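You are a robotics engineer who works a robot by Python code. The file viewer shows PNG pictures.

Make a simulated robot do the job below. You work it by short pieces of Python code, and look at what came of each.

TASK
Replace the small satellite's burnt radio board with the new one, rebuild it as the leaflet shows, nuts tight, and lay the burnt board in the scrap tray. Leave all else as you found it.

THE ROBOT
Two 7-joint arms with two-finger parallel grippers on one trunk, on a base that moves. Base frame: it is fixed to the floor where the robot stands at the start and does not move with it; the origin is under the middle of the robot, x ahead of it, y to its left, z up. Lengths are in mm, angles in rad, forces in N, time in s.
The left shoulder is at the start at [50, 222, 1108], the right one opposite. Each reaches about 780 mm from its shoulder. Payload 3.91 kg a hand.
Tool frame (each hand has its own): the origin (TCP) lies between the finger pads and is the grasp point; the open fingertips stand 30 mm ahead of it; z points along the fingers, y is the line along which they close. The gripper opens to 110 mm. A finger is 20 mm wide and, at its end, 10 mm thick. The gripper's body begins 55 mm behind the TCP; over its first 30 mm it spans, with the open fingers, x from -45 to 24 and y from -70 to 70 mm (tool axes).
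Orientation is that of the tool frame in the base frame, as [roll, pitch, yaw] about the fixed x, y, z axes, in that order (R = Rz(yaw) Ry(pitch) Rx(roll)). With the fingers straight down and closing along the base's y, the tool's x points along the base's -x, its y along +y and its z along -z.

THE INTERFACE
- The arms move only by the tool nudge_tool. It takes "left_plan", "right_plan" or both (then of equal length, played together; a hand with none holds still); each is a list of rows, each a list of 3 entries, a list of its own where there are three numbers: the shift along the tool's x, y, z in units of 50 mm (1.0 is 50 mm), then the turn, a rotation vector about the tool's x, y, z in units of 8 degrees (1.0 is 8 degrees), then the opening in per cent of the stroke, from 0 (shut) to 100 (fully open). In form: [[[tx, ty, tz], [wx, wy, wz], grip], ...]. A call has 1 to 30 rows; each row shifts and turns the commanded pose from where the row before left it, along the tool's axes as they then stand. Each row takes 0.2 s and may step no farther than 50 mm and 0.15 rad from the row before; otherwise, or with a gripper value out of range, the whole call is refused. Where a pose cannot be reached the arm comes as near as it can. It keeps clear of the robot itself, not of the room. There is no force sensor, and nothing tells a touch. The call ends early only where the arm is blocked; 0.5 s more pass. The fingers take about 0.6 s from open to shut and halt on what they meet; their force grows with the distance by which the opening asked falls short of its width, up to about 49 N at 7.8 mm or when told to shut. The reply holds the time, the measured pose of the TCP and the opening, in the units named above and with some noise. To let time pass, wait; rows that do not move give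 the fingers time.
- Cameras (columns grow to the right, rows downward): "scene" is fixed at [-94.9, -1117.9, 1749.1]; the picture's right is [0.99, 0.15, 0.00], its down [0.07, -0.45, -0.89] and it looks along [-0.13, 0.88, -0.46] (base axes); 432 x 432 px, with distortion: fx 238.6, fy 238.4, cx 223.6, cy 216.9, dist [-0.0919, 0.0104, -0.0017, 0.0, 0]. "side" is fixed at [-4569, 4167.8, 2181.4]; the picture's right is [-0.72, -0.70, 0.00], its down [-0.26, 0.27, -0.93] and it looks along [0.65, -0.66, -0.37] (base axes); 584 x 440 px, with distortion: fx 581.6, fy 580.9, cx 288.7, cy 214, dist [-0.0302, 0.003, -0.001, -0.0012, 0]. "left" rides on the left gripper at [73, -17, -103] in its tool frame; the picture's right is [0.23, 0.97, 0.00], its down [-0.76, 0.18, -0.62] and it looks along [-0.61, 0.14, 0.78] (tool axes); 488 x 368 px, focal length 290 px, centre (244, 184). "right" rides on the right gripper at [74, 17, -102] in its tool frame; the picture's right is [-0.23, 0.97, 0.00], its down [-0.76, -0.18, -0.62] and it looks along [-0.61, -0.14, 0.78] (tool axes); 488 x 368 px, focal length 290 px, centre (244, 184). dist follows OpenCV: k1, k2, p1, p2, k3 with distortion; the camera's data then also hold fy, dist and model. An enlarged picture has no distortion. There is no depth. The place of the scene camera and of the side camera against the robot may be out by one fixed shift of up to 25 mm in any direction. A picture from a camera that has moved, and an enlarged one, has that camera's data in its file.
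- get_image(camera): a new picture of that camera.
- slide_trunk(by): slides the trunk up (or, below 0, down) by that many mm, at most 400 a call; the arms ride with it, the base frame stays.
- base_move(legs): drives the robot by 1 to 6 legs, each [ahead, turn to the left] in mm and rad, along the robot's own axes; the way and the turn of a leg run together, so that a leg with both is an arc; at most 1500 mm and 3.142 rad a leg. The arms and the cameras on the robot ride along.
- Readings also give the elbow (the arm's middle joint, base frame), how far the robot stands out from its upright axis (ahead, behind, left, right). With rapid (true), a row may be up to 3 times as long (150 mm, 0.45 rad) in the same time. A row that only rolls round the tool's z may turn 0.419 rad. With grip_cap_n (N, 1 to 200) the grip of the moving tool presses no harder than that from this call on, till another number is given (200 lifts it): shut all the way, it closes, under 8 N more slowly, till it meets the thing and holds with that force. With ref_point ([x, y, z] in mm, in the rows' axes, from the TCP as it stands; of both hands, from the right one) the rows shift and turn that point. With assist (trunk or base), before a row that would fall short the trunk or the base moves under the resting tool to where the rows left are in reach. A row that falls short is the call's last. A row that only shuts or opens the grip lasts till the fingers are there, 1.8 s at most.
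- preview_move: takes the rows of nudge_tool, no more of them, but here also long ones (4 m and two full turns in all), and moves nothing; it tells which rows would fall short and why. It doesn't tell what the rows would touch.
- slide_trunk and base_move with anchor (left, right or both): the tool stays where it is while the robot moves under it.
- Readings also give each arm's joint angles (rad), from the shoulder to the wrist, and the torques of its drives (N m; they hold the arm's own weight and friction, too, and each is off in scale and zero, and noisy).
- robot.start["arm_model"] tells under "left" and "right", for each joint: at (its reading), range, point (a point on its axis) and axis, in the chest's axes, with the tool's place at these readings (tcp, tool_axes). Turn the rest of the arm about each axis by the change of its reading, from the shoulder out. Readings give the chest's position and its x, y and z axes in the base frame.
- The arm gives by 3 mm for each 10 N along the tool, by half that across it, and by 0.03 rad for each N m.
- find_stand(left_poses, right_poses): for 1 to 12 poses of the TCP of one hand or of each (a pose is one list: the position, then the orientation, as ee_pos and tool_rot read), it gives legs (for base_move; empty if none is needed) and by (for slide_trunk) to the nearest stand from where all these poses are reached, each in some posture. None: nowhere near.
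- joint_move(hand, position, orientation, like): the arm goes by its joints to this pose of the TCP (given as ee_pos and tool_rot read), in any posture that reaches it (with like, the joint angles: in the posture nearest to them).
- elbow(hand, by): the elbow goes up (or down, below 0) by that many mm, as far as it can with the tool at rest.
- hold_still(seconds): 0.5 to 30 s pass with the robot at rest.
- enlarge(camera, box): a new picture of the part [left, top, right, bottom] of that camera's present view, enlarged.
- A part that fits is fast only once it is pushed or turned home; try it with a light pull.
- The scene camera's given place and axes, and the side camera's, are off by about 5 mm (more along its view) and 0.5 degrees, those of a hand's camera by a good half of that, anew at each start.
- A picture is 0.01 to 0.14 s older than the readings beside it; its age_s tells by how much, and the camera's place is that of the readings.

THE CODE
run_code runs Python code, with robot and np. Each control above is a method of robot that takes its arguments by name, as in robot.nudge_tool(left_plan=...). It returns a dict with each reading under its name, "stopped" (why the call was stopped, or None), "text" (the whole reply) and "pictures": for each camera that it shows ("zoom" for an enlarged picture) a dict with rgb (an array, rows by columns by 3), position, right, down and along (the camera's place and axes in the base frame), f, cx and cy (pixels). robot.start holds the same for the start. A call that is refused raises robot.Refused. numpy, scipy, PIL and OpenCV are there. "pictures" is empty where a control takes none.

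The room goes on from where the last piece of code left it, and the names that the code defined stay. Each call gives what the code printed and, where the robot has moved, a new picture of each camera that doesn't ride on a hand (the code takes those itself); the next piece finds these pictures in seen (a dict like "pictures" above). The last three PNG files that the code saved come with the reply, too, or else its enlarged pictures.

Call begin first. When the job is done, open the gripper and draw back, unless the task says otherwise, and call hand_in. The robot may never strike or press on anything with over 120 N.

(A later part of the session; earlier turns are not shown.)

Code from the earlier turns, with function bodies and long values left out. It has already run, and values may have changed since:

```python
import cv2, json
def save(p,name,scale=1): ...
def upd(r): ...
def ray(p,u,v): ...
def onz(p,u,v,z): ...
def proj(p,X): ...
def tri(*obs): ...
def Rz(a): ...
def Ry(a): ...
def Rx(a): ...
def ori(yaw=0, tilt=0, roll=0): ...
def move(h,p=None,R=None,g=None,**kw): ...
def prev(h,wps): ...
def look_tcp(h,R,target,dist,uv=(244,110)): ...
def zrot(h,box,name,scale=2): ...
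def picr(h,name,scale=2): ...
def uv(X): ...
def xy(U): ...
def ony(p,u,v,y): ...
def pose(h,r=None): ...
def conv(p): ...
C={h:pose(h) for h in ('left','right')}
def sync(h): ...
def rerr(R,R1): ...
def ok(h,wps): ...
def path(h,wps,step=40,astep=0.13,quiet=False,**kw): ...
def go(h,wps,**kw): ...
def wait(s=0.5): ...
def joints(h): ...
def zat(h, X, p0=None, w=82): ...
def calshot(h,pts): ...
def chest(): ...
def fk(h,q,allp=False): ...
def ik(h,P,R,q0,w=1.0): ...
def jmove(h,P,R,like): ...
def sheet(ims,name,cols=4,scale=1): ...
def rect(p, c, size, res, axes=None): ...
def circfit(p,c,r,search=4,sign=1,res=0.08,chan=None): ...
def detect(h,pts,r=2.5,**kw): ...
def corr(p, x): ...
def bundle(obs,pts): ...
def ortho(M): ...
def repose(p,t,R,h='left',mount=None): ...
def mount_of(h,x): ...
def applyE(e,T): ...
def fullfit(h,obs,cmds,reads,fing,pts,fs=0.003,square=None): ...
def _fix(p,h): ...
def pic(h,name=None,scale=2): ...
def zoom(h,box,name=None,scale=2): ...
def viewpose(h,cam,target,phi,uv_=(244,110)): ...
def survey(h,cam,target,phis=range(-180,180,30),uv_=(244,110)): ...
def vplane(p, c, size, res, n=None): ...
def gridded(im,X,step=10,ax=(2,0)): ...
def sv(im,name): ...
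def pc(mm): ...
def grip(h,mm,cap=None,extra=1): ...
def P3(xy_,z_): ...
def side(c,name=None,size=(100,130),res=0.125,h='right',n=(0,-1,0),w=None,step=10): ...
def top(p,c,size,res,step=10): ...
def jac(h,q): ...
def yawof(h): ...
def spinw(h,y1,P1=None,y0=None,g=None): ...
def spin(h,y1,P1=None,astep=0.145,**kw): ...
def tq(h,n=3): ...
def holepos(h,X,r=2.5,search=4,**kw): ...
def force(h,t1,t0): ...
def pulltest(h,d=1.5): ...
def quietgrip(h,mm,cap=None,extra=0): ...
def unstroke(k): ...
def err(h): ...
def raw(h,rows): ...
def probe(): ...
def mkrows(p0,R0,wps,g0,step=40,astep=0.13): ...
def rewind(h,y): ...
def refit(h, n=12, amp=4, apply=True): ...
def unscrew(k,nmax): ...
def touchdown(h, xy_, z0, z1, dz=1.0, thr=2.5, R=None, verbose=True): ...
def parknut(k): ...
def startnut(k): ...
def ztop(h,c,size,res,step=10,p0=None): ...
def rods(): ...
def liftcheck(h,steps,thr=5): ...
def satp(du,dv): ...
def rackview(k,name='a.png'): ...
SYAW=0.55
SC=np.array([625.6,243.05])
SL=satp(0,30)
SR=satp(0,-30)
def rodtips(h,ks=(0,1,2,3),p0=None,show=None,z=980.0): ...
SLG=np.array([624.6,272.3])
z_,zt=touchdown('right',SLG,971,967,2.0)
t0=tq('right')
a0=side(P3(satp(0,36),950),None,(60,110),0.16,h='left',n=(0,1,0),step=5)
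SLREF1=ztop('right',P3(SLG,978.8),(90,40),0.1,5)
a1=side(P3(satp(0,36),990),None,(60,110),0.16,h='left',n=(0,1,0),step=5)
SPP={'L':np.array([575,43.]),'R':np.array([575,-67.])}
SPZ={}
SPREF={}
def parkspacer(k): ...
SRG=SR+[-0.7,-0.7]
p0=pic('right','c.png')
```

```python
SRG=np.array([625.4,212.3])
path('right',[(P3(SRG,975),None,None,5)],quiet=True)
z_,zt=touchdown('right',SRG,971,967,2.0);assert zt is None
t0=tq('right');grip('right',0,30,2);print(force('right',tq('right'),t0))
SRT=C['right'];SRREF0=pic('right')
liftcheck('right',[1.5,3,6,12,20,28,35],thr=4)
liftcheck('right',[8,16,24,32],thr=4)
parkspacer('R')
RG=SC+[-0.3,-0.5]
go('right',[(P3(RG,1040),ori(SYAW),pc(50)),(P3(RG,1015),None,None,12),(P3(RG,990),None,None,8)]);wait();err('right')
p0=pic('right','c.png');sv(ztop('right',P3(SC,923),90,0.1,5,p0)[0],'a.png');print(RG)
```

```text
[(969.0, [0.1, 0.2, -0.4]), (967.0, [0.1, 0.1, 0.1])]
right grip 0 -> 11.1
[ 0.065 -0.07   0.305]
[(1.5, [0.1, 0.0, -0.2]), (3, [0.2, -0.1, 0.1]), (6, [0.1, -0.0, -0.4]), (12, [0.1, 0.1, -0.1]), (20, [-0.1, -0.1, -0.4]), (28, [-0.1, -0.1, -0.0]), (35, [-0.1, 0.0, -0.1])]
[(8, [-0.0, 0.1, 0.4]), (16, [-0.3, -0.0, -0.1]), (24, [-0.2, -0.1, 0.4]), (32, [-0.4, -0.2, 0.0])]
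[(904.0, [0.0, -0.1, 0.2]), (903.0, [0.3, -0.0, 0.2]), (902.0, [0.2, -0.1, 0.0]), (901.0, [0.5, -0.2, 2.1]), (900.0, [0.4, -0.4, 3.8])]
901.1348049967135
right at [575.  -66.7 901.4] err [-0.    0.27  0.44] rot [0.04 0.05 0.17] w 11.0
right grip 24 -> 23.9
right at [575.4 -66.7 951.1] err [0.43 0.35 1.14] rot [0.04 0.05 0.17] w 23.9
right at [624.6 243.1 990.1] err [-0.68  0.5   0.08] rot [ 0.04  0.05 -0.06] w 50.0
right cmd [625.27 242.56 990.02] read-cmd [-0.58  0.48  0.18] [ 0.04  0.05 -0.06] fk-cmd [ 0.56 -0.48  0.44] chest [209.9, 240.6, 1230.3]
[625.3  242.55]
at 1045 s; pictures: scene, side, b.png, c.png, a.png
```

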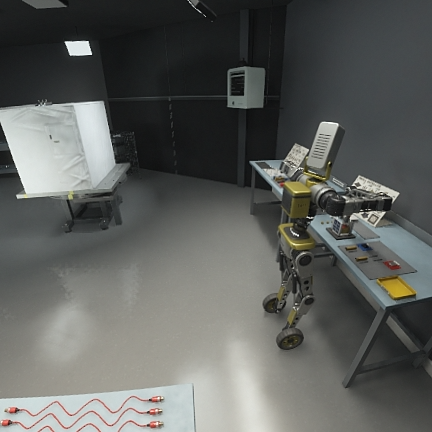

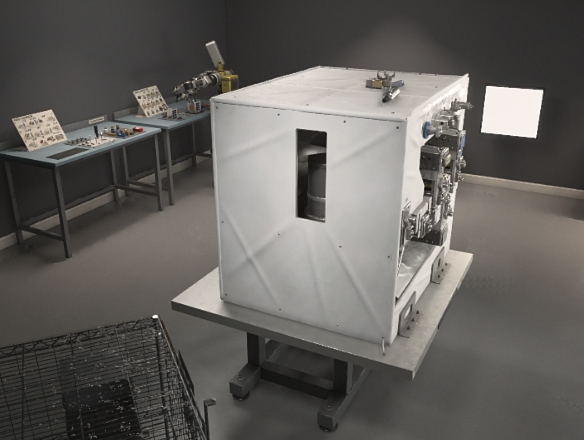

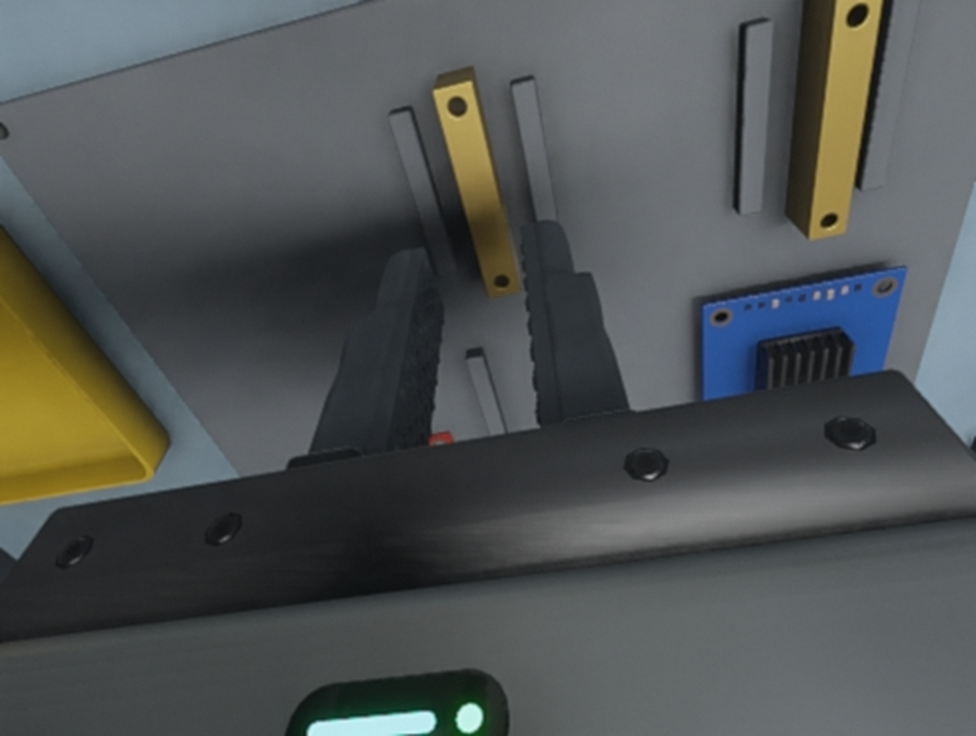

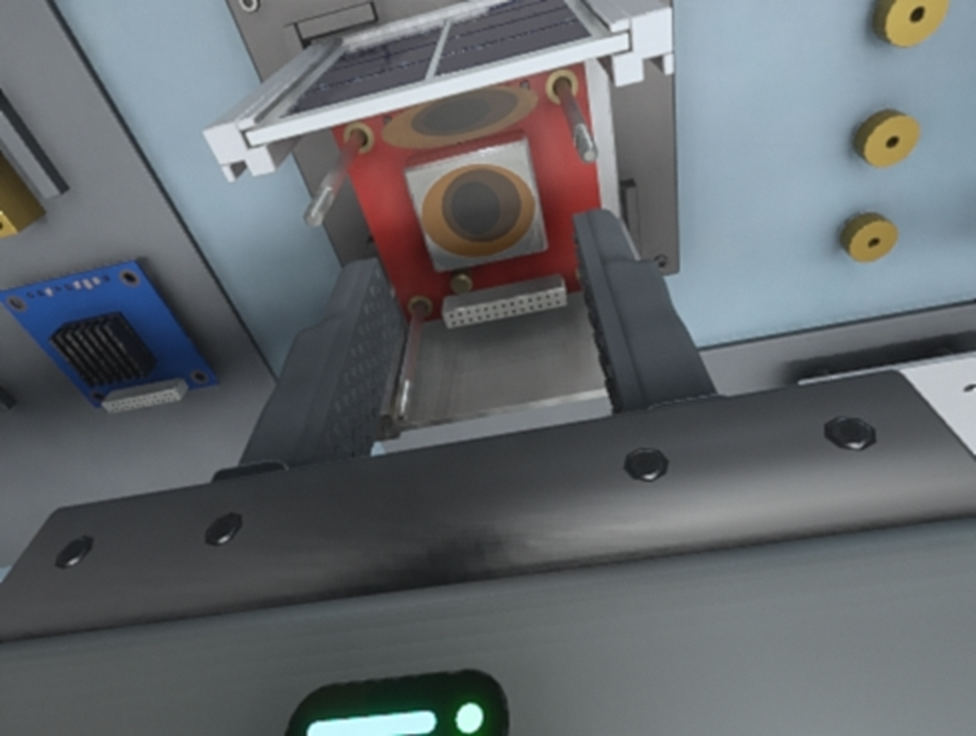

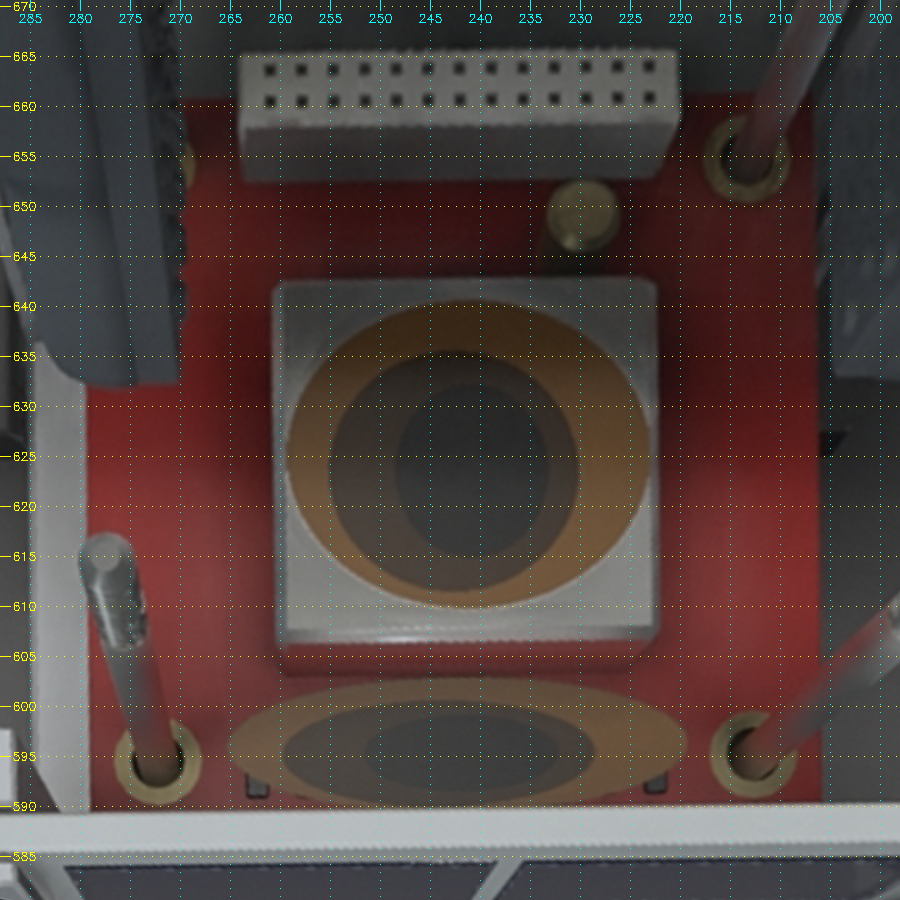

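```python
RG=np.array([624.9,242.75])
path('right',[(P3(RG,963),None,None,6)],quiet=True)
z_,zt=touchdown('right',RG,959,955,2.0);assert zt is None
t0=tq('right');grip('right',0,30,2);print(force('right',tq('right'),t0))
a0=side(P3(satp(0,36),935),None,(60,110),0.16,h='left',n=(0,1,0),step=5)
RT=C['right'];RREF0=pic('right')
liftcheck('right',[1.5,3,6,12,20,30,40,50,56],thr=4)
wait();RREF1=ztop('right',P3(SC,979),90,0.1,5)
liftcheck('right',[6,14,22],thr=4)
a1=side(P3(satp(0,36),990),None,(60,110),0.16,h='left',n=(0,1,0),step=5)
sheet([a0,a1],'a.png',2);sv(RREF1[0],'b.png')
BUP=np.array([665,-67.])
go('right',[(P3(RG,1050),None),(P3(BUP,1050),ori(0.3)),(P3(BUP,930),None,None,30)]);wait();pic('right','c.png');
```

```text
[(957.0, [-0.2, -0.1, -0.0]), (955.0, [-0.1, -0.1, -0.2])]
right grip 0 -> 34.8
[ 0.113  0.065 -0.21 ]
[(1.5, [-0.1, 0.0, -0.5]), (3, [-0.2, 0.1, -0.5]), (6, [-0.1, -0.0, 0.0]), (12, [0.0, -0.2, -0.3]), (20, [-0.3, 0.1, -0.6]), (30, [-0.4, -0.1, -0.5]), (40, [-0.3, 0.0, -0.4]), (50, [-0.5, -0.1, -0.1]), (56, [-0.8, -0.0, -0.6])]
[(6, [-0.1, -0.0, -0.0]), (14, [-0.0, -0.1, 0.2]), (22, [-0.3, 0.0, 0.4])]
right at [665.7 -67.9 929.4] err [ 0.61 -0.9  -0.55] rot [0.04 0.05 0.17] w 34.8
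at 1082 s; pictures: scene, side, a.png, b.png, c.png
```

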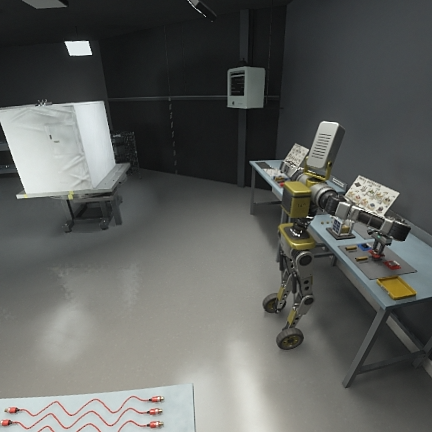

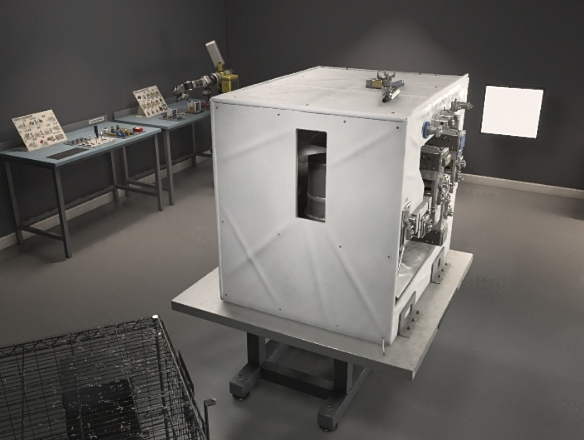

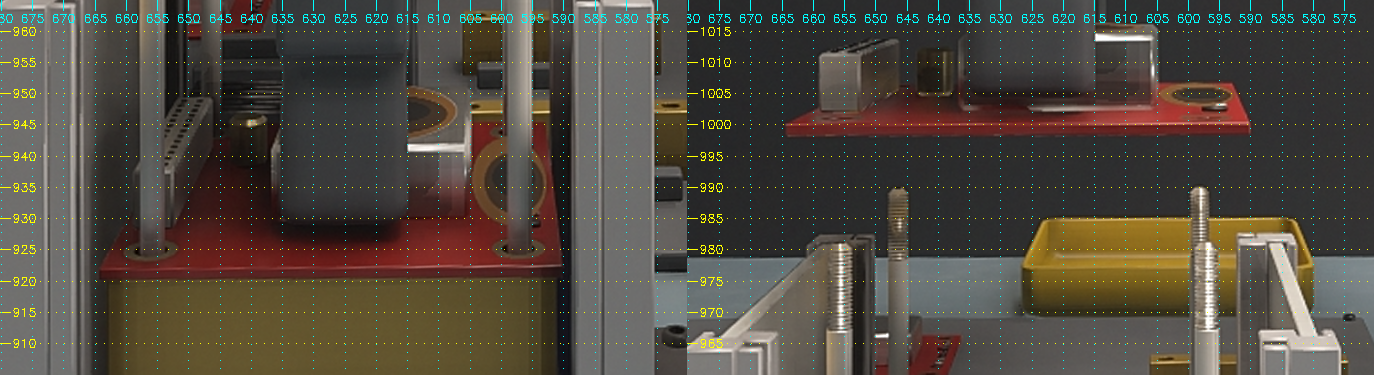

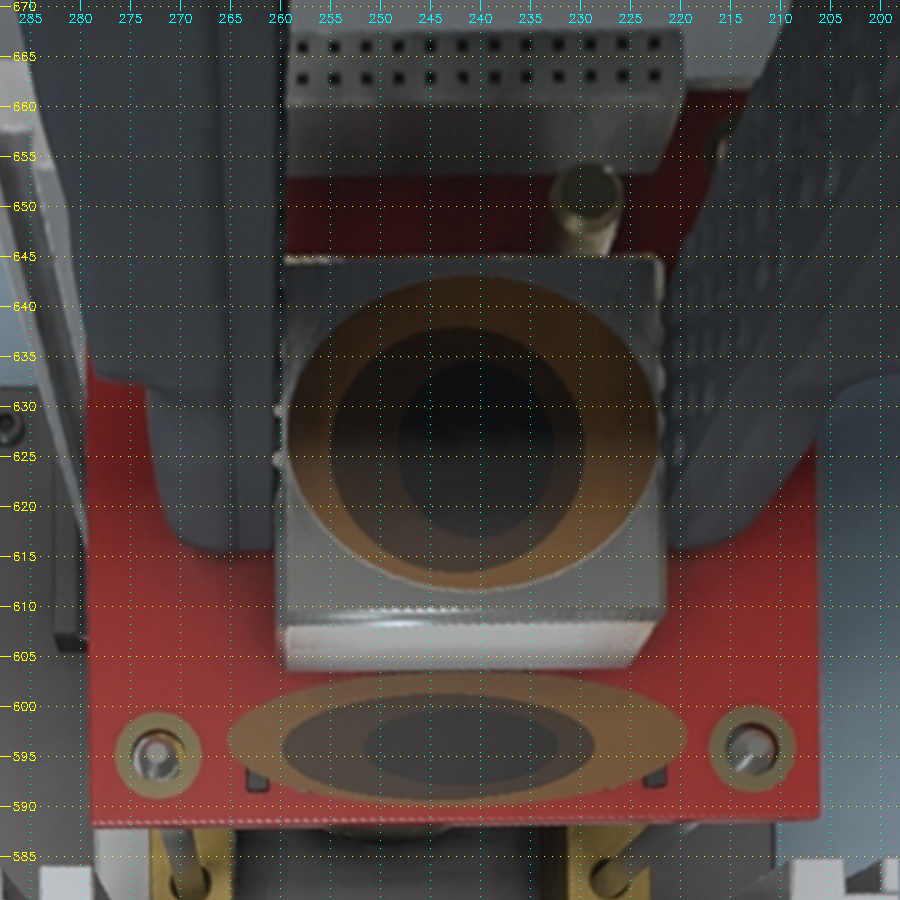

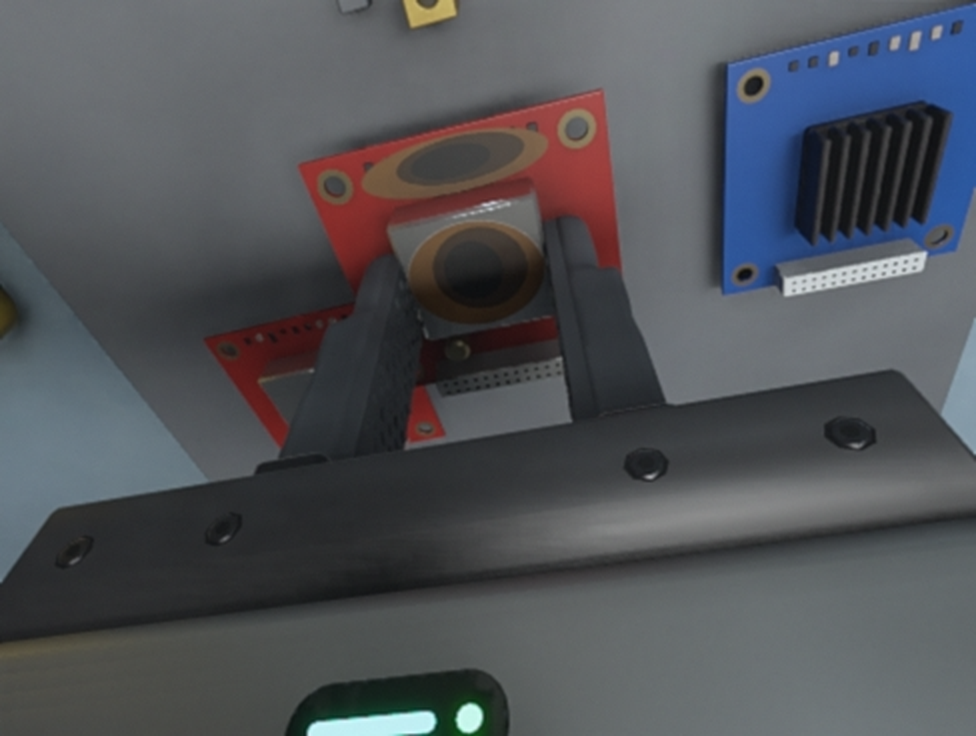

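```python
BUP=np.array([668,-60.])
path('right',[(P3(BUP,925),None),(P3(BUP,905),None,None,10)])
z_,zt=touchdown('right',BUP,902,893);print(zt)
path('right',[(P3(BUP,zt-0.2),None)]);BUZ=zt;grip('right',50)
path('right',[(P3(BUP,zt+25),None,None,8),(P3(BUP,970),None,pc(100))]);
NB=np.array([727,-143.])
go('right',[(P3(NB,970),ori(0)),(P3(NB,945),None,None,10)]);wait()
p0=pic('right','b.png');sv(ztop('right',P3(NB,857.6),100,0.11,5,p0)[0],'a.png')
def boardholes(h,c,yaw,z_,ks=(0,1,2,3),p0=None,search=5,r=4.25,chan=(-0.3,1,-0.7)):
    p0=p0 or pic(h);out={}
    for k in ks:
        X=P3(np.array(c)[:2]+Rz(yaw)[:2,:2]@np.array(([-30,-30],[-30,30],[30,30],[30,-30])[k]),z_)
        zz=zat(h,X,p0);Y,rr,sc=circfit(zz,X,r,search=search,sign=-1,res=0.06,chan=chan);out[k]=Y[:2];print(k,Y.round(2),round(rr,2),round(sc,2))
    return out
def fitsq(out):
    L=np.array([([-30,-30],[-30,30],[30,30],[30,-30])[k] for k in out],float);W=np.array(list(out.values()))
    a=L-L.mean(0);b=W-W.mean(0);th=np.arctan2((a[:,0]*b[:,1]-a[:,1]*b[:,0]).sum(),(a*b).sum())
    R=Rz(np.degrees(th))[:2,:2];c=W.mean(0)-R@L.mean(0);sc=np.sqrt((b**2).sum()/(a**2).sum())
    print('centre',c.round(2),'yaw',round(np.degrees(th),2),'scale',round(sc,4));return c,np.degrees(th)
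NB,NBY=fitsq(boardholes('right',NB,2,857.6,p0=p0))
```

```text
right at [668.1 -60.1 904.1] err [ 0.1  -0.09 -0.85] rot [0.04 0.17 0.17] w 34.8
[(901.0, [0.1, -0.0, -0.0]), (900.0, [0.3, 0.0, -0.3]), (899.0, [0.2, -0.0, -0.1]), (898.0, [0.2, 0.0, -0.4]), (897.0, [-0.1, -0.5, 2.6])]
897.7854823158929
right at [667.8 -59.1 898.9] err [-0.21  0.95  1.35] rot [0.04 0.05 0.17] w 34.8
right grip 50 -> 50.0
right at [666.7 -61.9 970.9] err [-1.27 -1.87  0.95] rot [ 0.04 -0.06  0.17] w 100.4
right at [ 725.9 -143.8  945.5] err [-1.08 -0.73  0.54] rot [-0.03 -0.06 -0.  ] w 100.4
0 [ 701.85 -177.27  857.6 ] 4.25 0.53
1 [ 699.45 -117.61  857.6 ] 4.25 0.73
2 [ 759.29 -115.21  857.6 ] 4.25 0.85
3 [ 761.81 -174.93  857.6 ] 4.25 0.86
centre [ 730.6  -146.26] yaw 2.31 scale 0.9975
at 1097 s; pictures: scene, side, b.png, a.png
```

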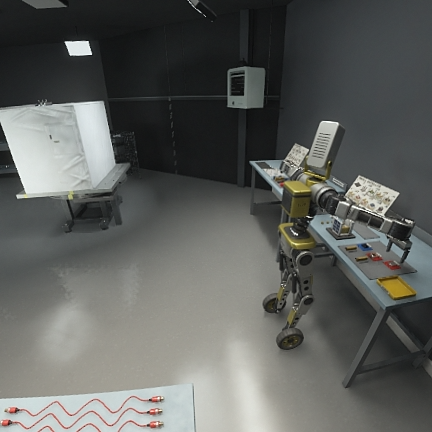

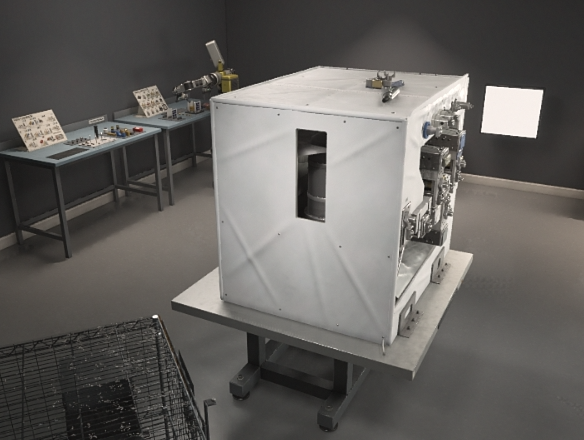

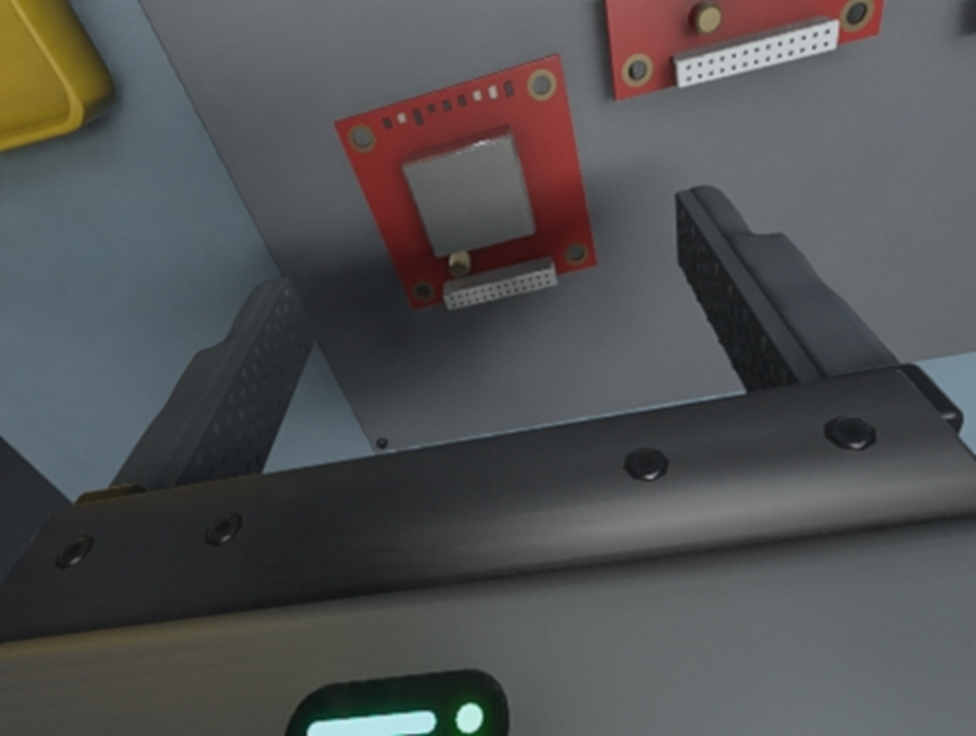

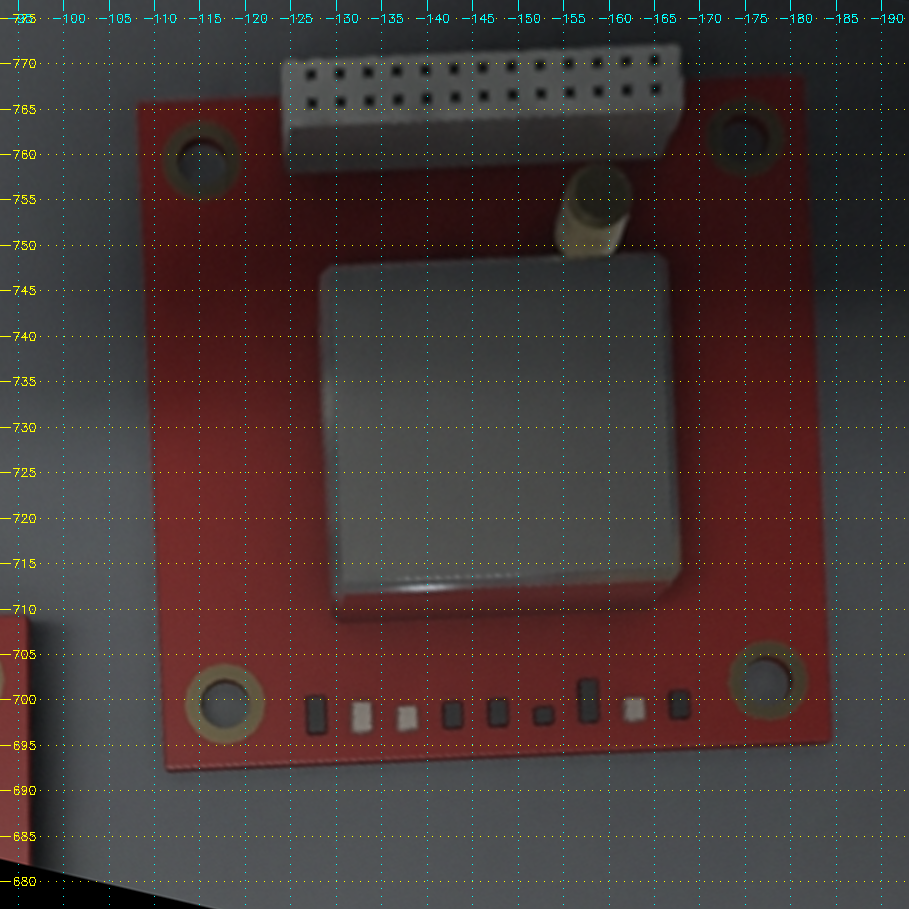

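```python
grip('right',50)
go('right',[(P3(NB,915),ori(NBY),None,10),(P3(NB,897),None,None,6)]);wait()
c,y=fitsq(boardholes('right',NB,NBY,857.6,ks=(0,1),search=3))
NB=NB+np.clip(c-NB,-1.5,1.5)
z_,zt=touchdown('right',NB,893.6,889.6,2.0);assert zt is None
t0=tq('right');grip('right',0,30,2);print(force('right',tq('right'),t0))
path('right',[(P3(NB,895),None,None,3),(P3(NB,960),None,None,15)]);wait()
def inhand(h,dz,ks=(0,1),**kw):
    t,R=C[h];y=yawof(h);c,yy=fitsq(boardholes(h,t,y,t[2]-dz,ks=ks,search=3,**kw));d=Rz(-y)[:2,:2]@(c-t[:2]);print('in hand',d.round(2),round(yy-y,2));return d,yy-y
NBH=inhand('right',32);pic('right','a.png');
```

```text
right grip 50 -> 52.3
right at [ 730.2 -146.4  898.1] err [-0.4  -0.13  1.14] rot [ 0.1   0.   -0.17] w 50.3
0 [ 701.29 -177.98  857.6 ] 4.25 0.8
1 [ 698.52 -118.21  857.6 ] 4.25 0.78
centre [ 729.87 -146.7 ] yaw 2.66 scale 0.9973
[(891.6, [0.0, -0.1, 0.3]), (889.6, [0.3, -0.1, 0.0])]
right grip 0 -> 34.7
[ 0.122 -0.2    0.051]
right at [ 730.  -147.3  961.8] err [ 0.12 -0.57  1.84] rot [-0.02 -0.06 -0.17] w 34.7
0 [ 700.54 -177.95  927.96] 4.25 0.81
1 [ 697.77 -118.3   927.96] 4.25 0.78
centre [ 729.12 -146.73] yaw 2.66 scale 0.9953
in hand [-0.73  0.01] 0.36
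at 1112 s; pictures: scene, side, a.png
```

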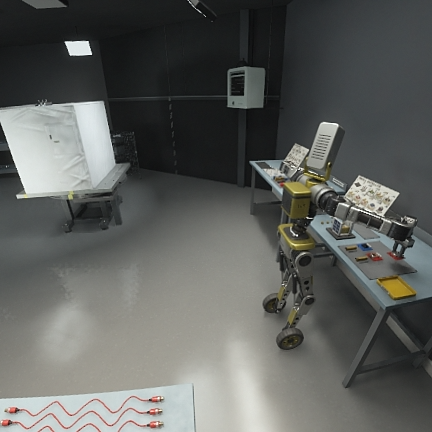

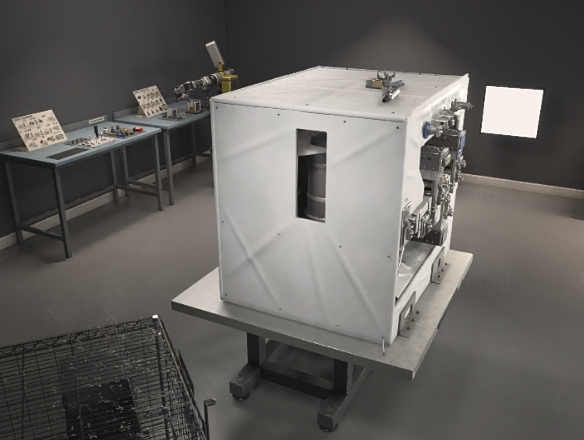

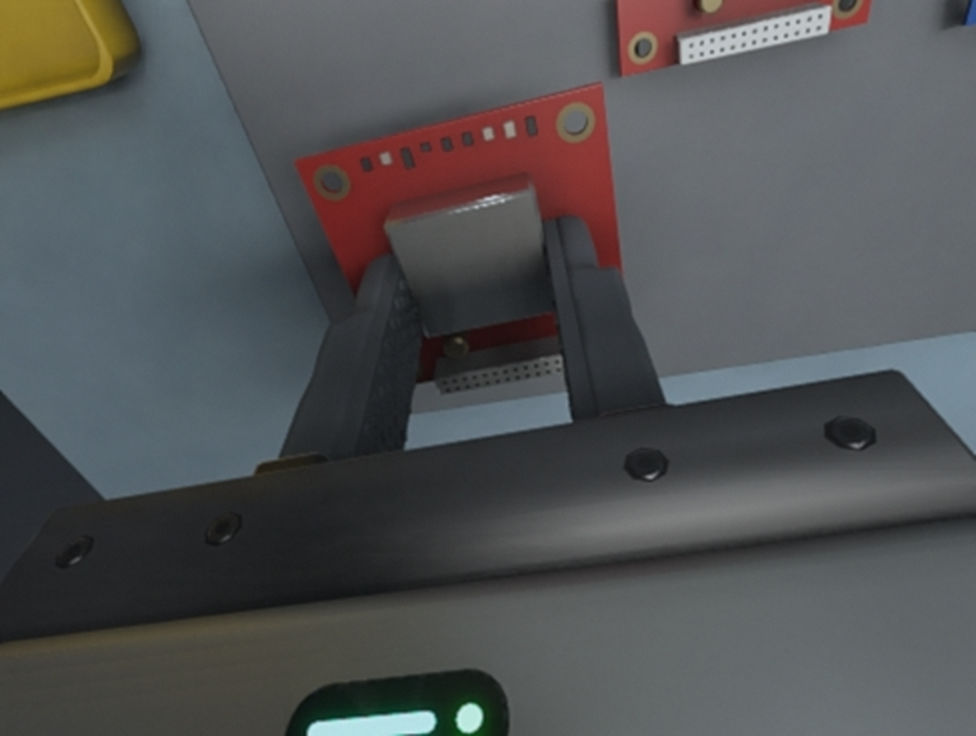

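```python
NG=np.array([626.1,242.85]);NGY=0.35
go('right',[(P3(NB,1050),None),(P3(NG,1050),ori(NGY)),(P3(NG,1030),None,None,10),(P3(NG,1016.5),None,None,5)]);wait()
def throughview(h,dz,name='a.png',ks=(0,1)):
    p0=pic(h);ims=[];zb=C[h][0][2]-dz
    for zz in (980.2,zb):
        for k in ks[::-1]:
            X=P3(rods()[k],zz);z_=zat(h,X,p0);im,XX=rect(z_,X,14,0.035);ims.append(gridded(im,XX,2,ax=(0,1)))
    sheet(ims,name,len(ks))
throughview('right',32)
side(P3(satp(0,30),985),'b.png',(40,100),0.1,h='left',n=(0,1,0),step=5);
```

```text
right at [ 626.   243.2 1017.4] err [-0.12  0.3   0.88] rot [-0.14 -0.12  0.11] w 34.7
at 1116 s; pictures: scene, side, a.png, b.png
```

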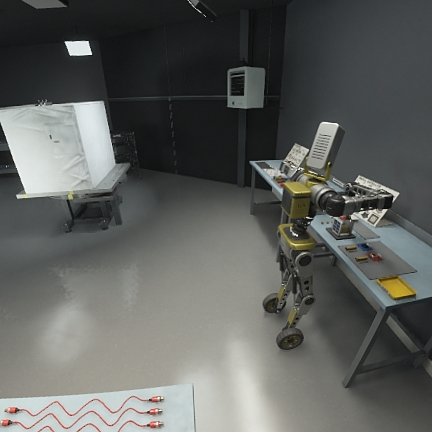

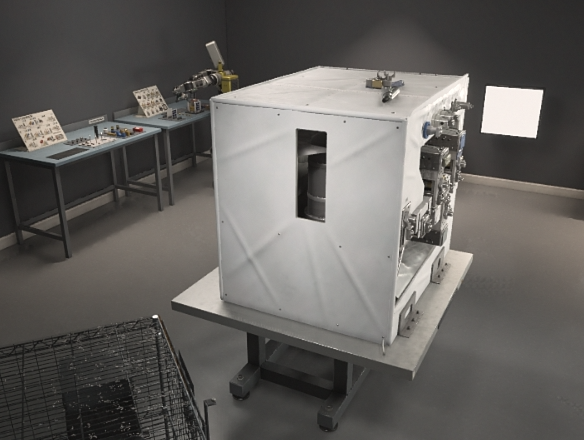

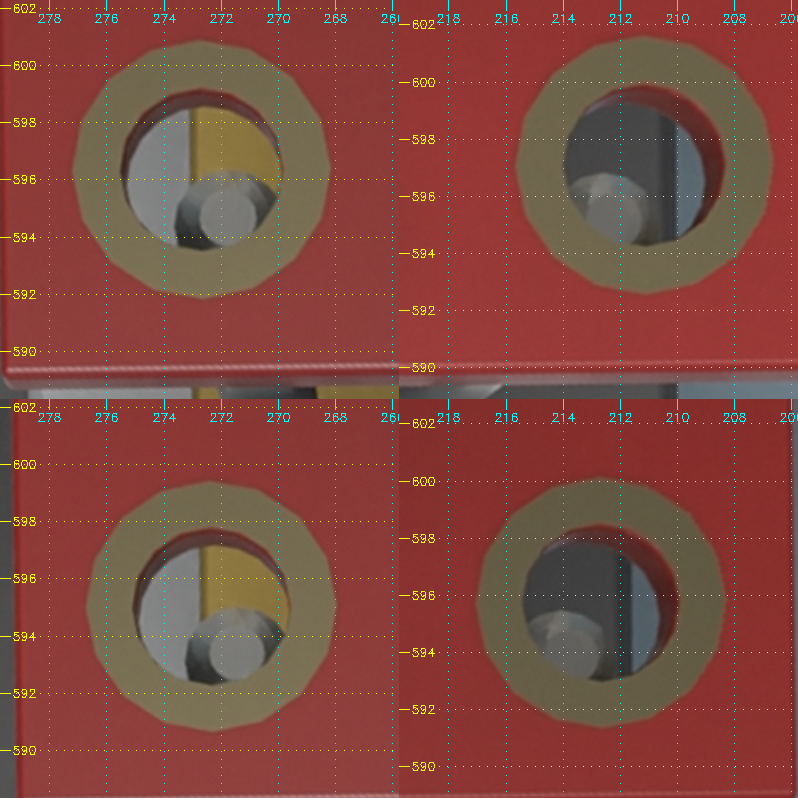

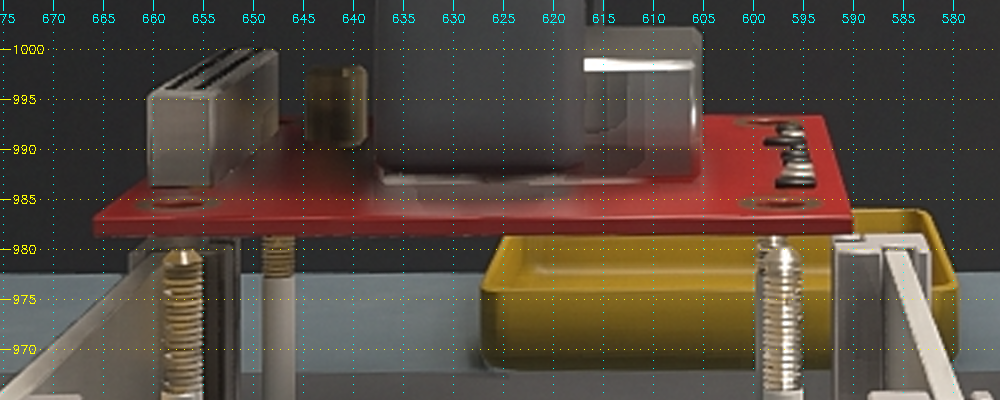

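```python
NG=NG+[-0.4,-0.5]
z_,zt=touchdown('right',NG,1016,1008,1.0,thr=2.0);assert zt is None
throughview('right',32,'b.png')
z_,zt=touchdown('right',NG,1008,960,4.0,thr=3.0);assert zt is None
z_,zt=touchdown('right',NG,959,950,1.0,thr=3.0);print(zt)
side(P3(satp(0,36),935),'a.png',(60,110),0.11,h='left',n=(0,1,0),step=5);
```

```text
[(1015.0, [0.2, -0.1, -0.2]), (1014.0, [0.2, -0.1, -0.2]), (1013.0, [0.1, -0.0, -0.0]), (1012.0, [0.3, -0.0, 0.1]), (1011.0, [0.3, 0.0, -0.1]), (1010.0, [0.4, 0.0, -0.3]), (1009.0, [0.2, -0.1, -0.3]), (1008.0, [0.3, 0.0, 0.0])]
[(1004.0, [0.2, 0.2, -0.5]), (1000.0, [0.1, -0.0, -0.3]), (996.0, [0.1, -0.0, -0.1]), (992.0, [0.3, 0.0, -0.3]), (988.0, [0.3, 0.1, 0.1]), (984.0, [0.3, 0.1, 0.1]), (980.0, [0.3, 0.1, 0.2]), (976.0, [0.3, 0.0, 0.3]), (972.0, [0.5, -0.0, -0.4]), (968.0, [0.5, 0.0, 0.1]), (964.0, [0.6, -0.0, -0.3]), (960.0, [0.6, 0.1, -0.2])]
[(958.0, [0.2, 0.1, -0.1]), (957.0, [0.1, 0.2, -0.8]), (956.0, [0.0, 0.1, 0.1]), (955.0, [0.0, 0.1, -0.5]), (954.0, [0.0, 0.1, 1.3]), (953.0, [-0.0, 0.0, 3.0]), (952.0, [0.0, -0.4, 4.9])]
953.474009242716
at 1160 s; pictures: scene, side, b.png, a.png
```

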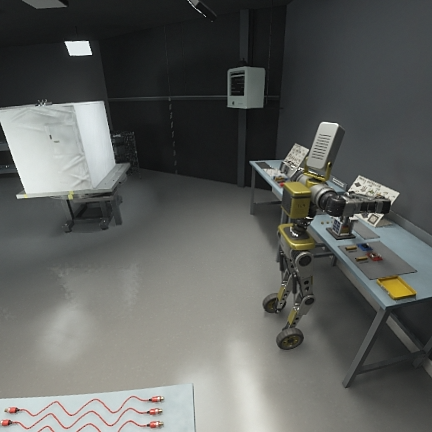

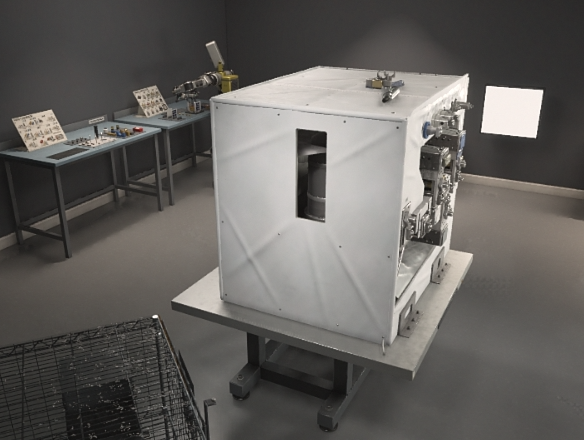

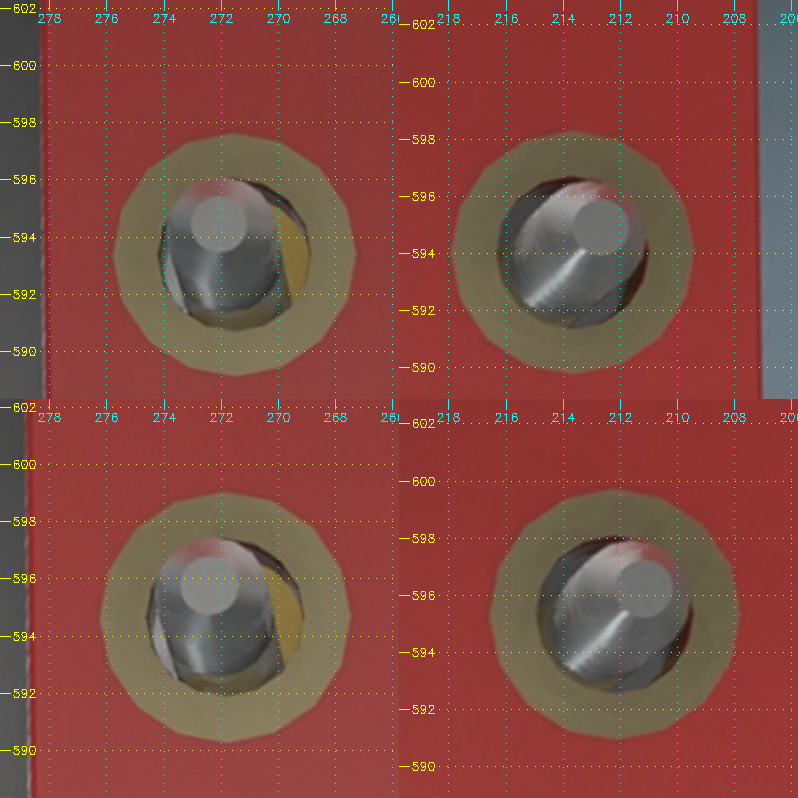

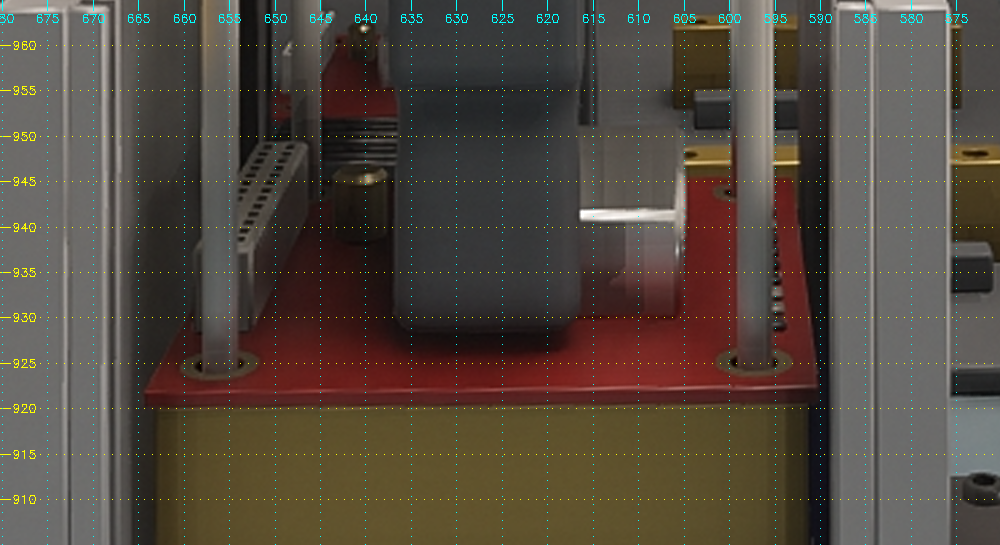

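```python
path('right',[(P3(NG,953.8),None)],quiet=True);grip('right',50)
path('right',[(P3(NG,985),None,None,8),(P3(NG,1040),None)]);wait();pN=pic('right')
def fetchspacer(k):
    go('right',[(P3(C['right'][0],1045),None,pc(24)),(P3(SPP[k],1045),ori(0.3)),(P3(SPP[k],930),None,None,30),(P3(SPP[k],912),None,None,8)],quiet=True);wait()
    Y,rr,sc=holepos('right',P3(SPP[k]+[-30,0],877),r=2.8,search=3);off=Y[:2]-(SPP[k]+[-30,-0.16]);print('spacer hole off',off.round(2),rr,sc)
    g=SPP[k]+np.clip(off,-1.5,1.5)
    z_,zt=touchdown('right',g,904.4,900.4,2.0);assert zt is None
    t0=tq('right');grip('right',0,30,2);print(force('right',tq('right'),t0))
    path('right',[(P3(g,906),None,None,3),(P3(g,960),None,None,15)],quiet=True);wait()
    t,R=C['right'];Y,rr,sc=holepos('right',t+Rz(0.3)@np.array([-30,0,-23.4]),r=2.8,search=3);d=Rz(-0.3)@(Y-t)+[30,0,0];print('in hand',d.round(2),rr,sc)
    return d[:2]
dR=fetchspacer('R')
SRG2=np.array([625.4,212.4])-dR
go('right',[(P3(C['right'][0],1065),None),(P3(SRG2,1065),ori(SYAW)),(P3(SRG2,1052),None,None,6)]);wait()
print(rodtips('right',(0,1),show='a.png'))
sheet([pN,pic('right')],'b.png',2,1.5)
```

```text
right grip 50 -> 49.9
right at [ 626.9  243.6 1039.9] err [ 1.15  1.27 -0.12] rot [-0.03 -0.12  0.11] w 49.9
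spacer hole off [-0.52 -0.28] 2.94 0.7832118948429294
[(902.4, [0.0, -0.2, 0.1]), (900.4, [0.2, -0.2, -0.5])]
right grip 0 -> 10.9
[ 0.058 -0.022  0.295]
in hand [ -0.2   -0.04 -23.4 ] 2.94 0.7988293031022461
right at [ 625.7  213.3 1052.5] err [0.09 0.85 0.48] rot [ 0.03 -0.    0.06] w 10.9
{0: (array([-0.3, -0.5]), 0.4), 1: (array([-0.1 , -0.66]), 0.8)}
at 1181 s; pictures: scene, side, a.png, b.png
```

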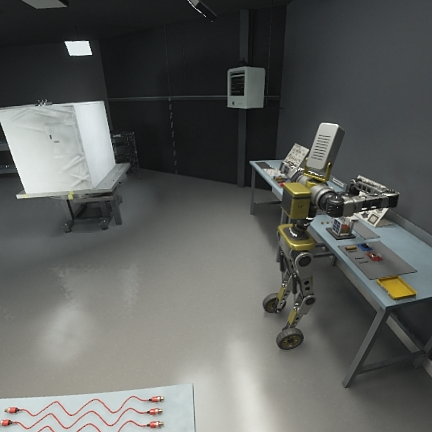

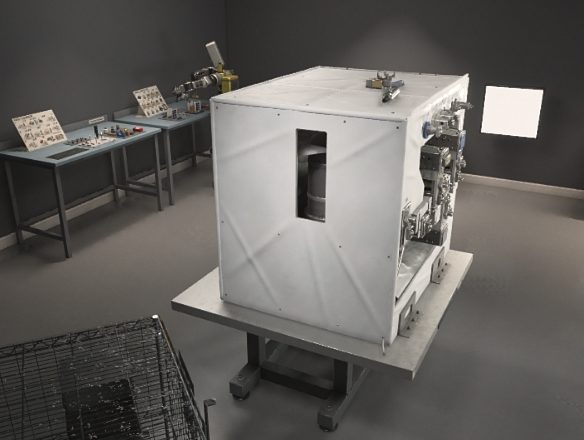

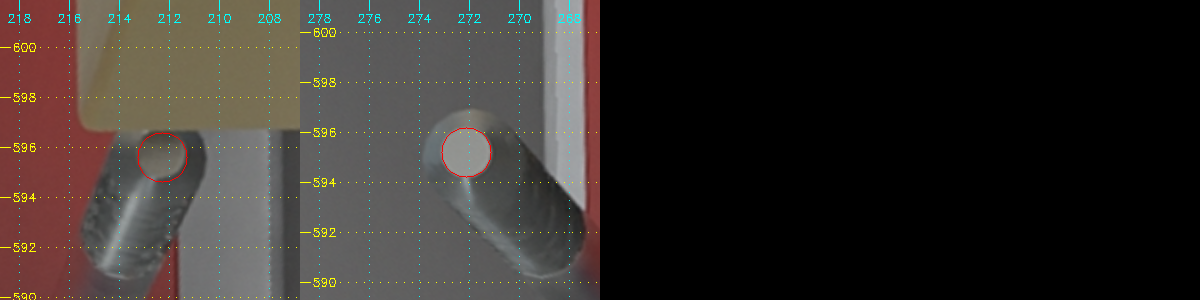

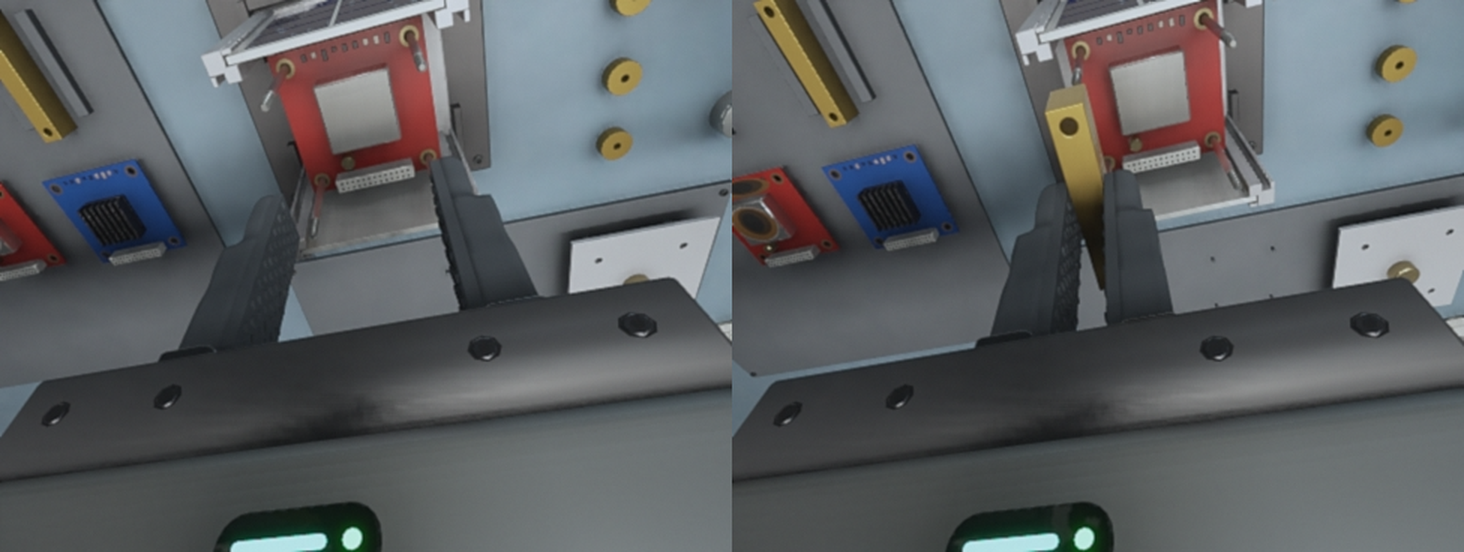

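```python
def seatspacer(g):
    path('right',[(P3(g,1030),None,None,6)],quiet=True)
    z_,zt=touchdown('right',g,1027,1019,1.0,thr=2.0);assert zt is None
    z_,zt=touchdown('right',g,1019,971,4.0,thr=3.0);assert zt is None
    z_,zt=touchdown('right',g,970,962,1.0,thr=3.0);print('seat',zt);assert zt is not None and zt<969
    path('right',[(P3(g,zt),None)],quiet=True);grip('right',24)
    path('right',[(P3(g,990),None,None,8),(P3(g,1045),None)],quiet=True);wait()
seatspacer(SRG2+[0.3,0.1]);pA=pic('right')
dL=fetchspacer('L')
SLG2=SL+[-0.4,-0.55]-dL
go('right',[(P3(C['right'][0],1065),None),(P3(SLG2,1065),ori(SYAW)),(P3(SLG2,1054),None,None,6)]);wait()
rt=rodtips('right',(0,1),show='a.png');print(rt)
sheet([pA,pic('right')],'b.png',2,1.5)
```

```text
[(1026.0, [0.1, 0.0, 0.1]), (1025.0, [0.1, -0.1, 0.3]), (1024.0, [0.0, -0.0, 0.1]), (1023.0, [0.1, -0.1, 0.3]), (1022.0, [0.1, -0.1, -0.1]), (1021.0, [0.2, 0.0, 0.3]), (1020.0, [0.2, 0.0, -0.0]), (1019.0, [0.0, -0.0, -0.4])]
[(1015.0, [0.3, 0.0, -0.3]), (1011.0, [0.1, 0.2, -0.1]), (1007.0, [0.2, 0.1, -0.1]), (1003.0, [0.2, -0.0, -0.3]), (999.0, [0.3, 0.0, -0.1]), (995.0, [0.4, 0.0, -0.3]), (991.0, [0.2, 0.1, -0.4]), (987.0, [0.4, 0.1, -0.1]), (983.0, [0.3, -0.0, -0.6]), (979.0, [0.5, -0.0, -0.5]), (975.0, [0.6, 0.0, -0.4]), (971.0, [0.6, 0.0, -0.1])]
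[(969.0, [-0.1, 0.0, 0.3]), (968.0, [-0.0, 0.0, 0.4]), (967.0, [-0.1, 0.0, -0.2]), (966.0, [0.0, 0.2, 1.6]), (965.0, [0.1, -0.1, 2.9]), (964.0, [-0.1, -0.6, 5.2])]
seat 965.553553832421
right grip 24 -> 24.1
spacer hole off [ 1.   -0.28] 2.94 0.7791865104497453
[(902.4, [-0.2, -0.2, -0.1]), (900.4, [-0.1, -0.3, 0.4])]
right grip 0 -> 10.7
[-0.052  0.105  0.163]
in hand [  0.04  -0.04 -23.4 ] 2.8 0.7990133333189067
right at [ 625.2  273.3 1053.5] err [ 0.33  0.75 -0.51] rot [-0.03 -0.    0.06] w 10.7
{0: (array([-0.38, -0.42]), 0.35), 1: (array([-0.26, -0.62]), 0.48)}
at 1246 s; pictures: scene, side, a.png, b.png
```

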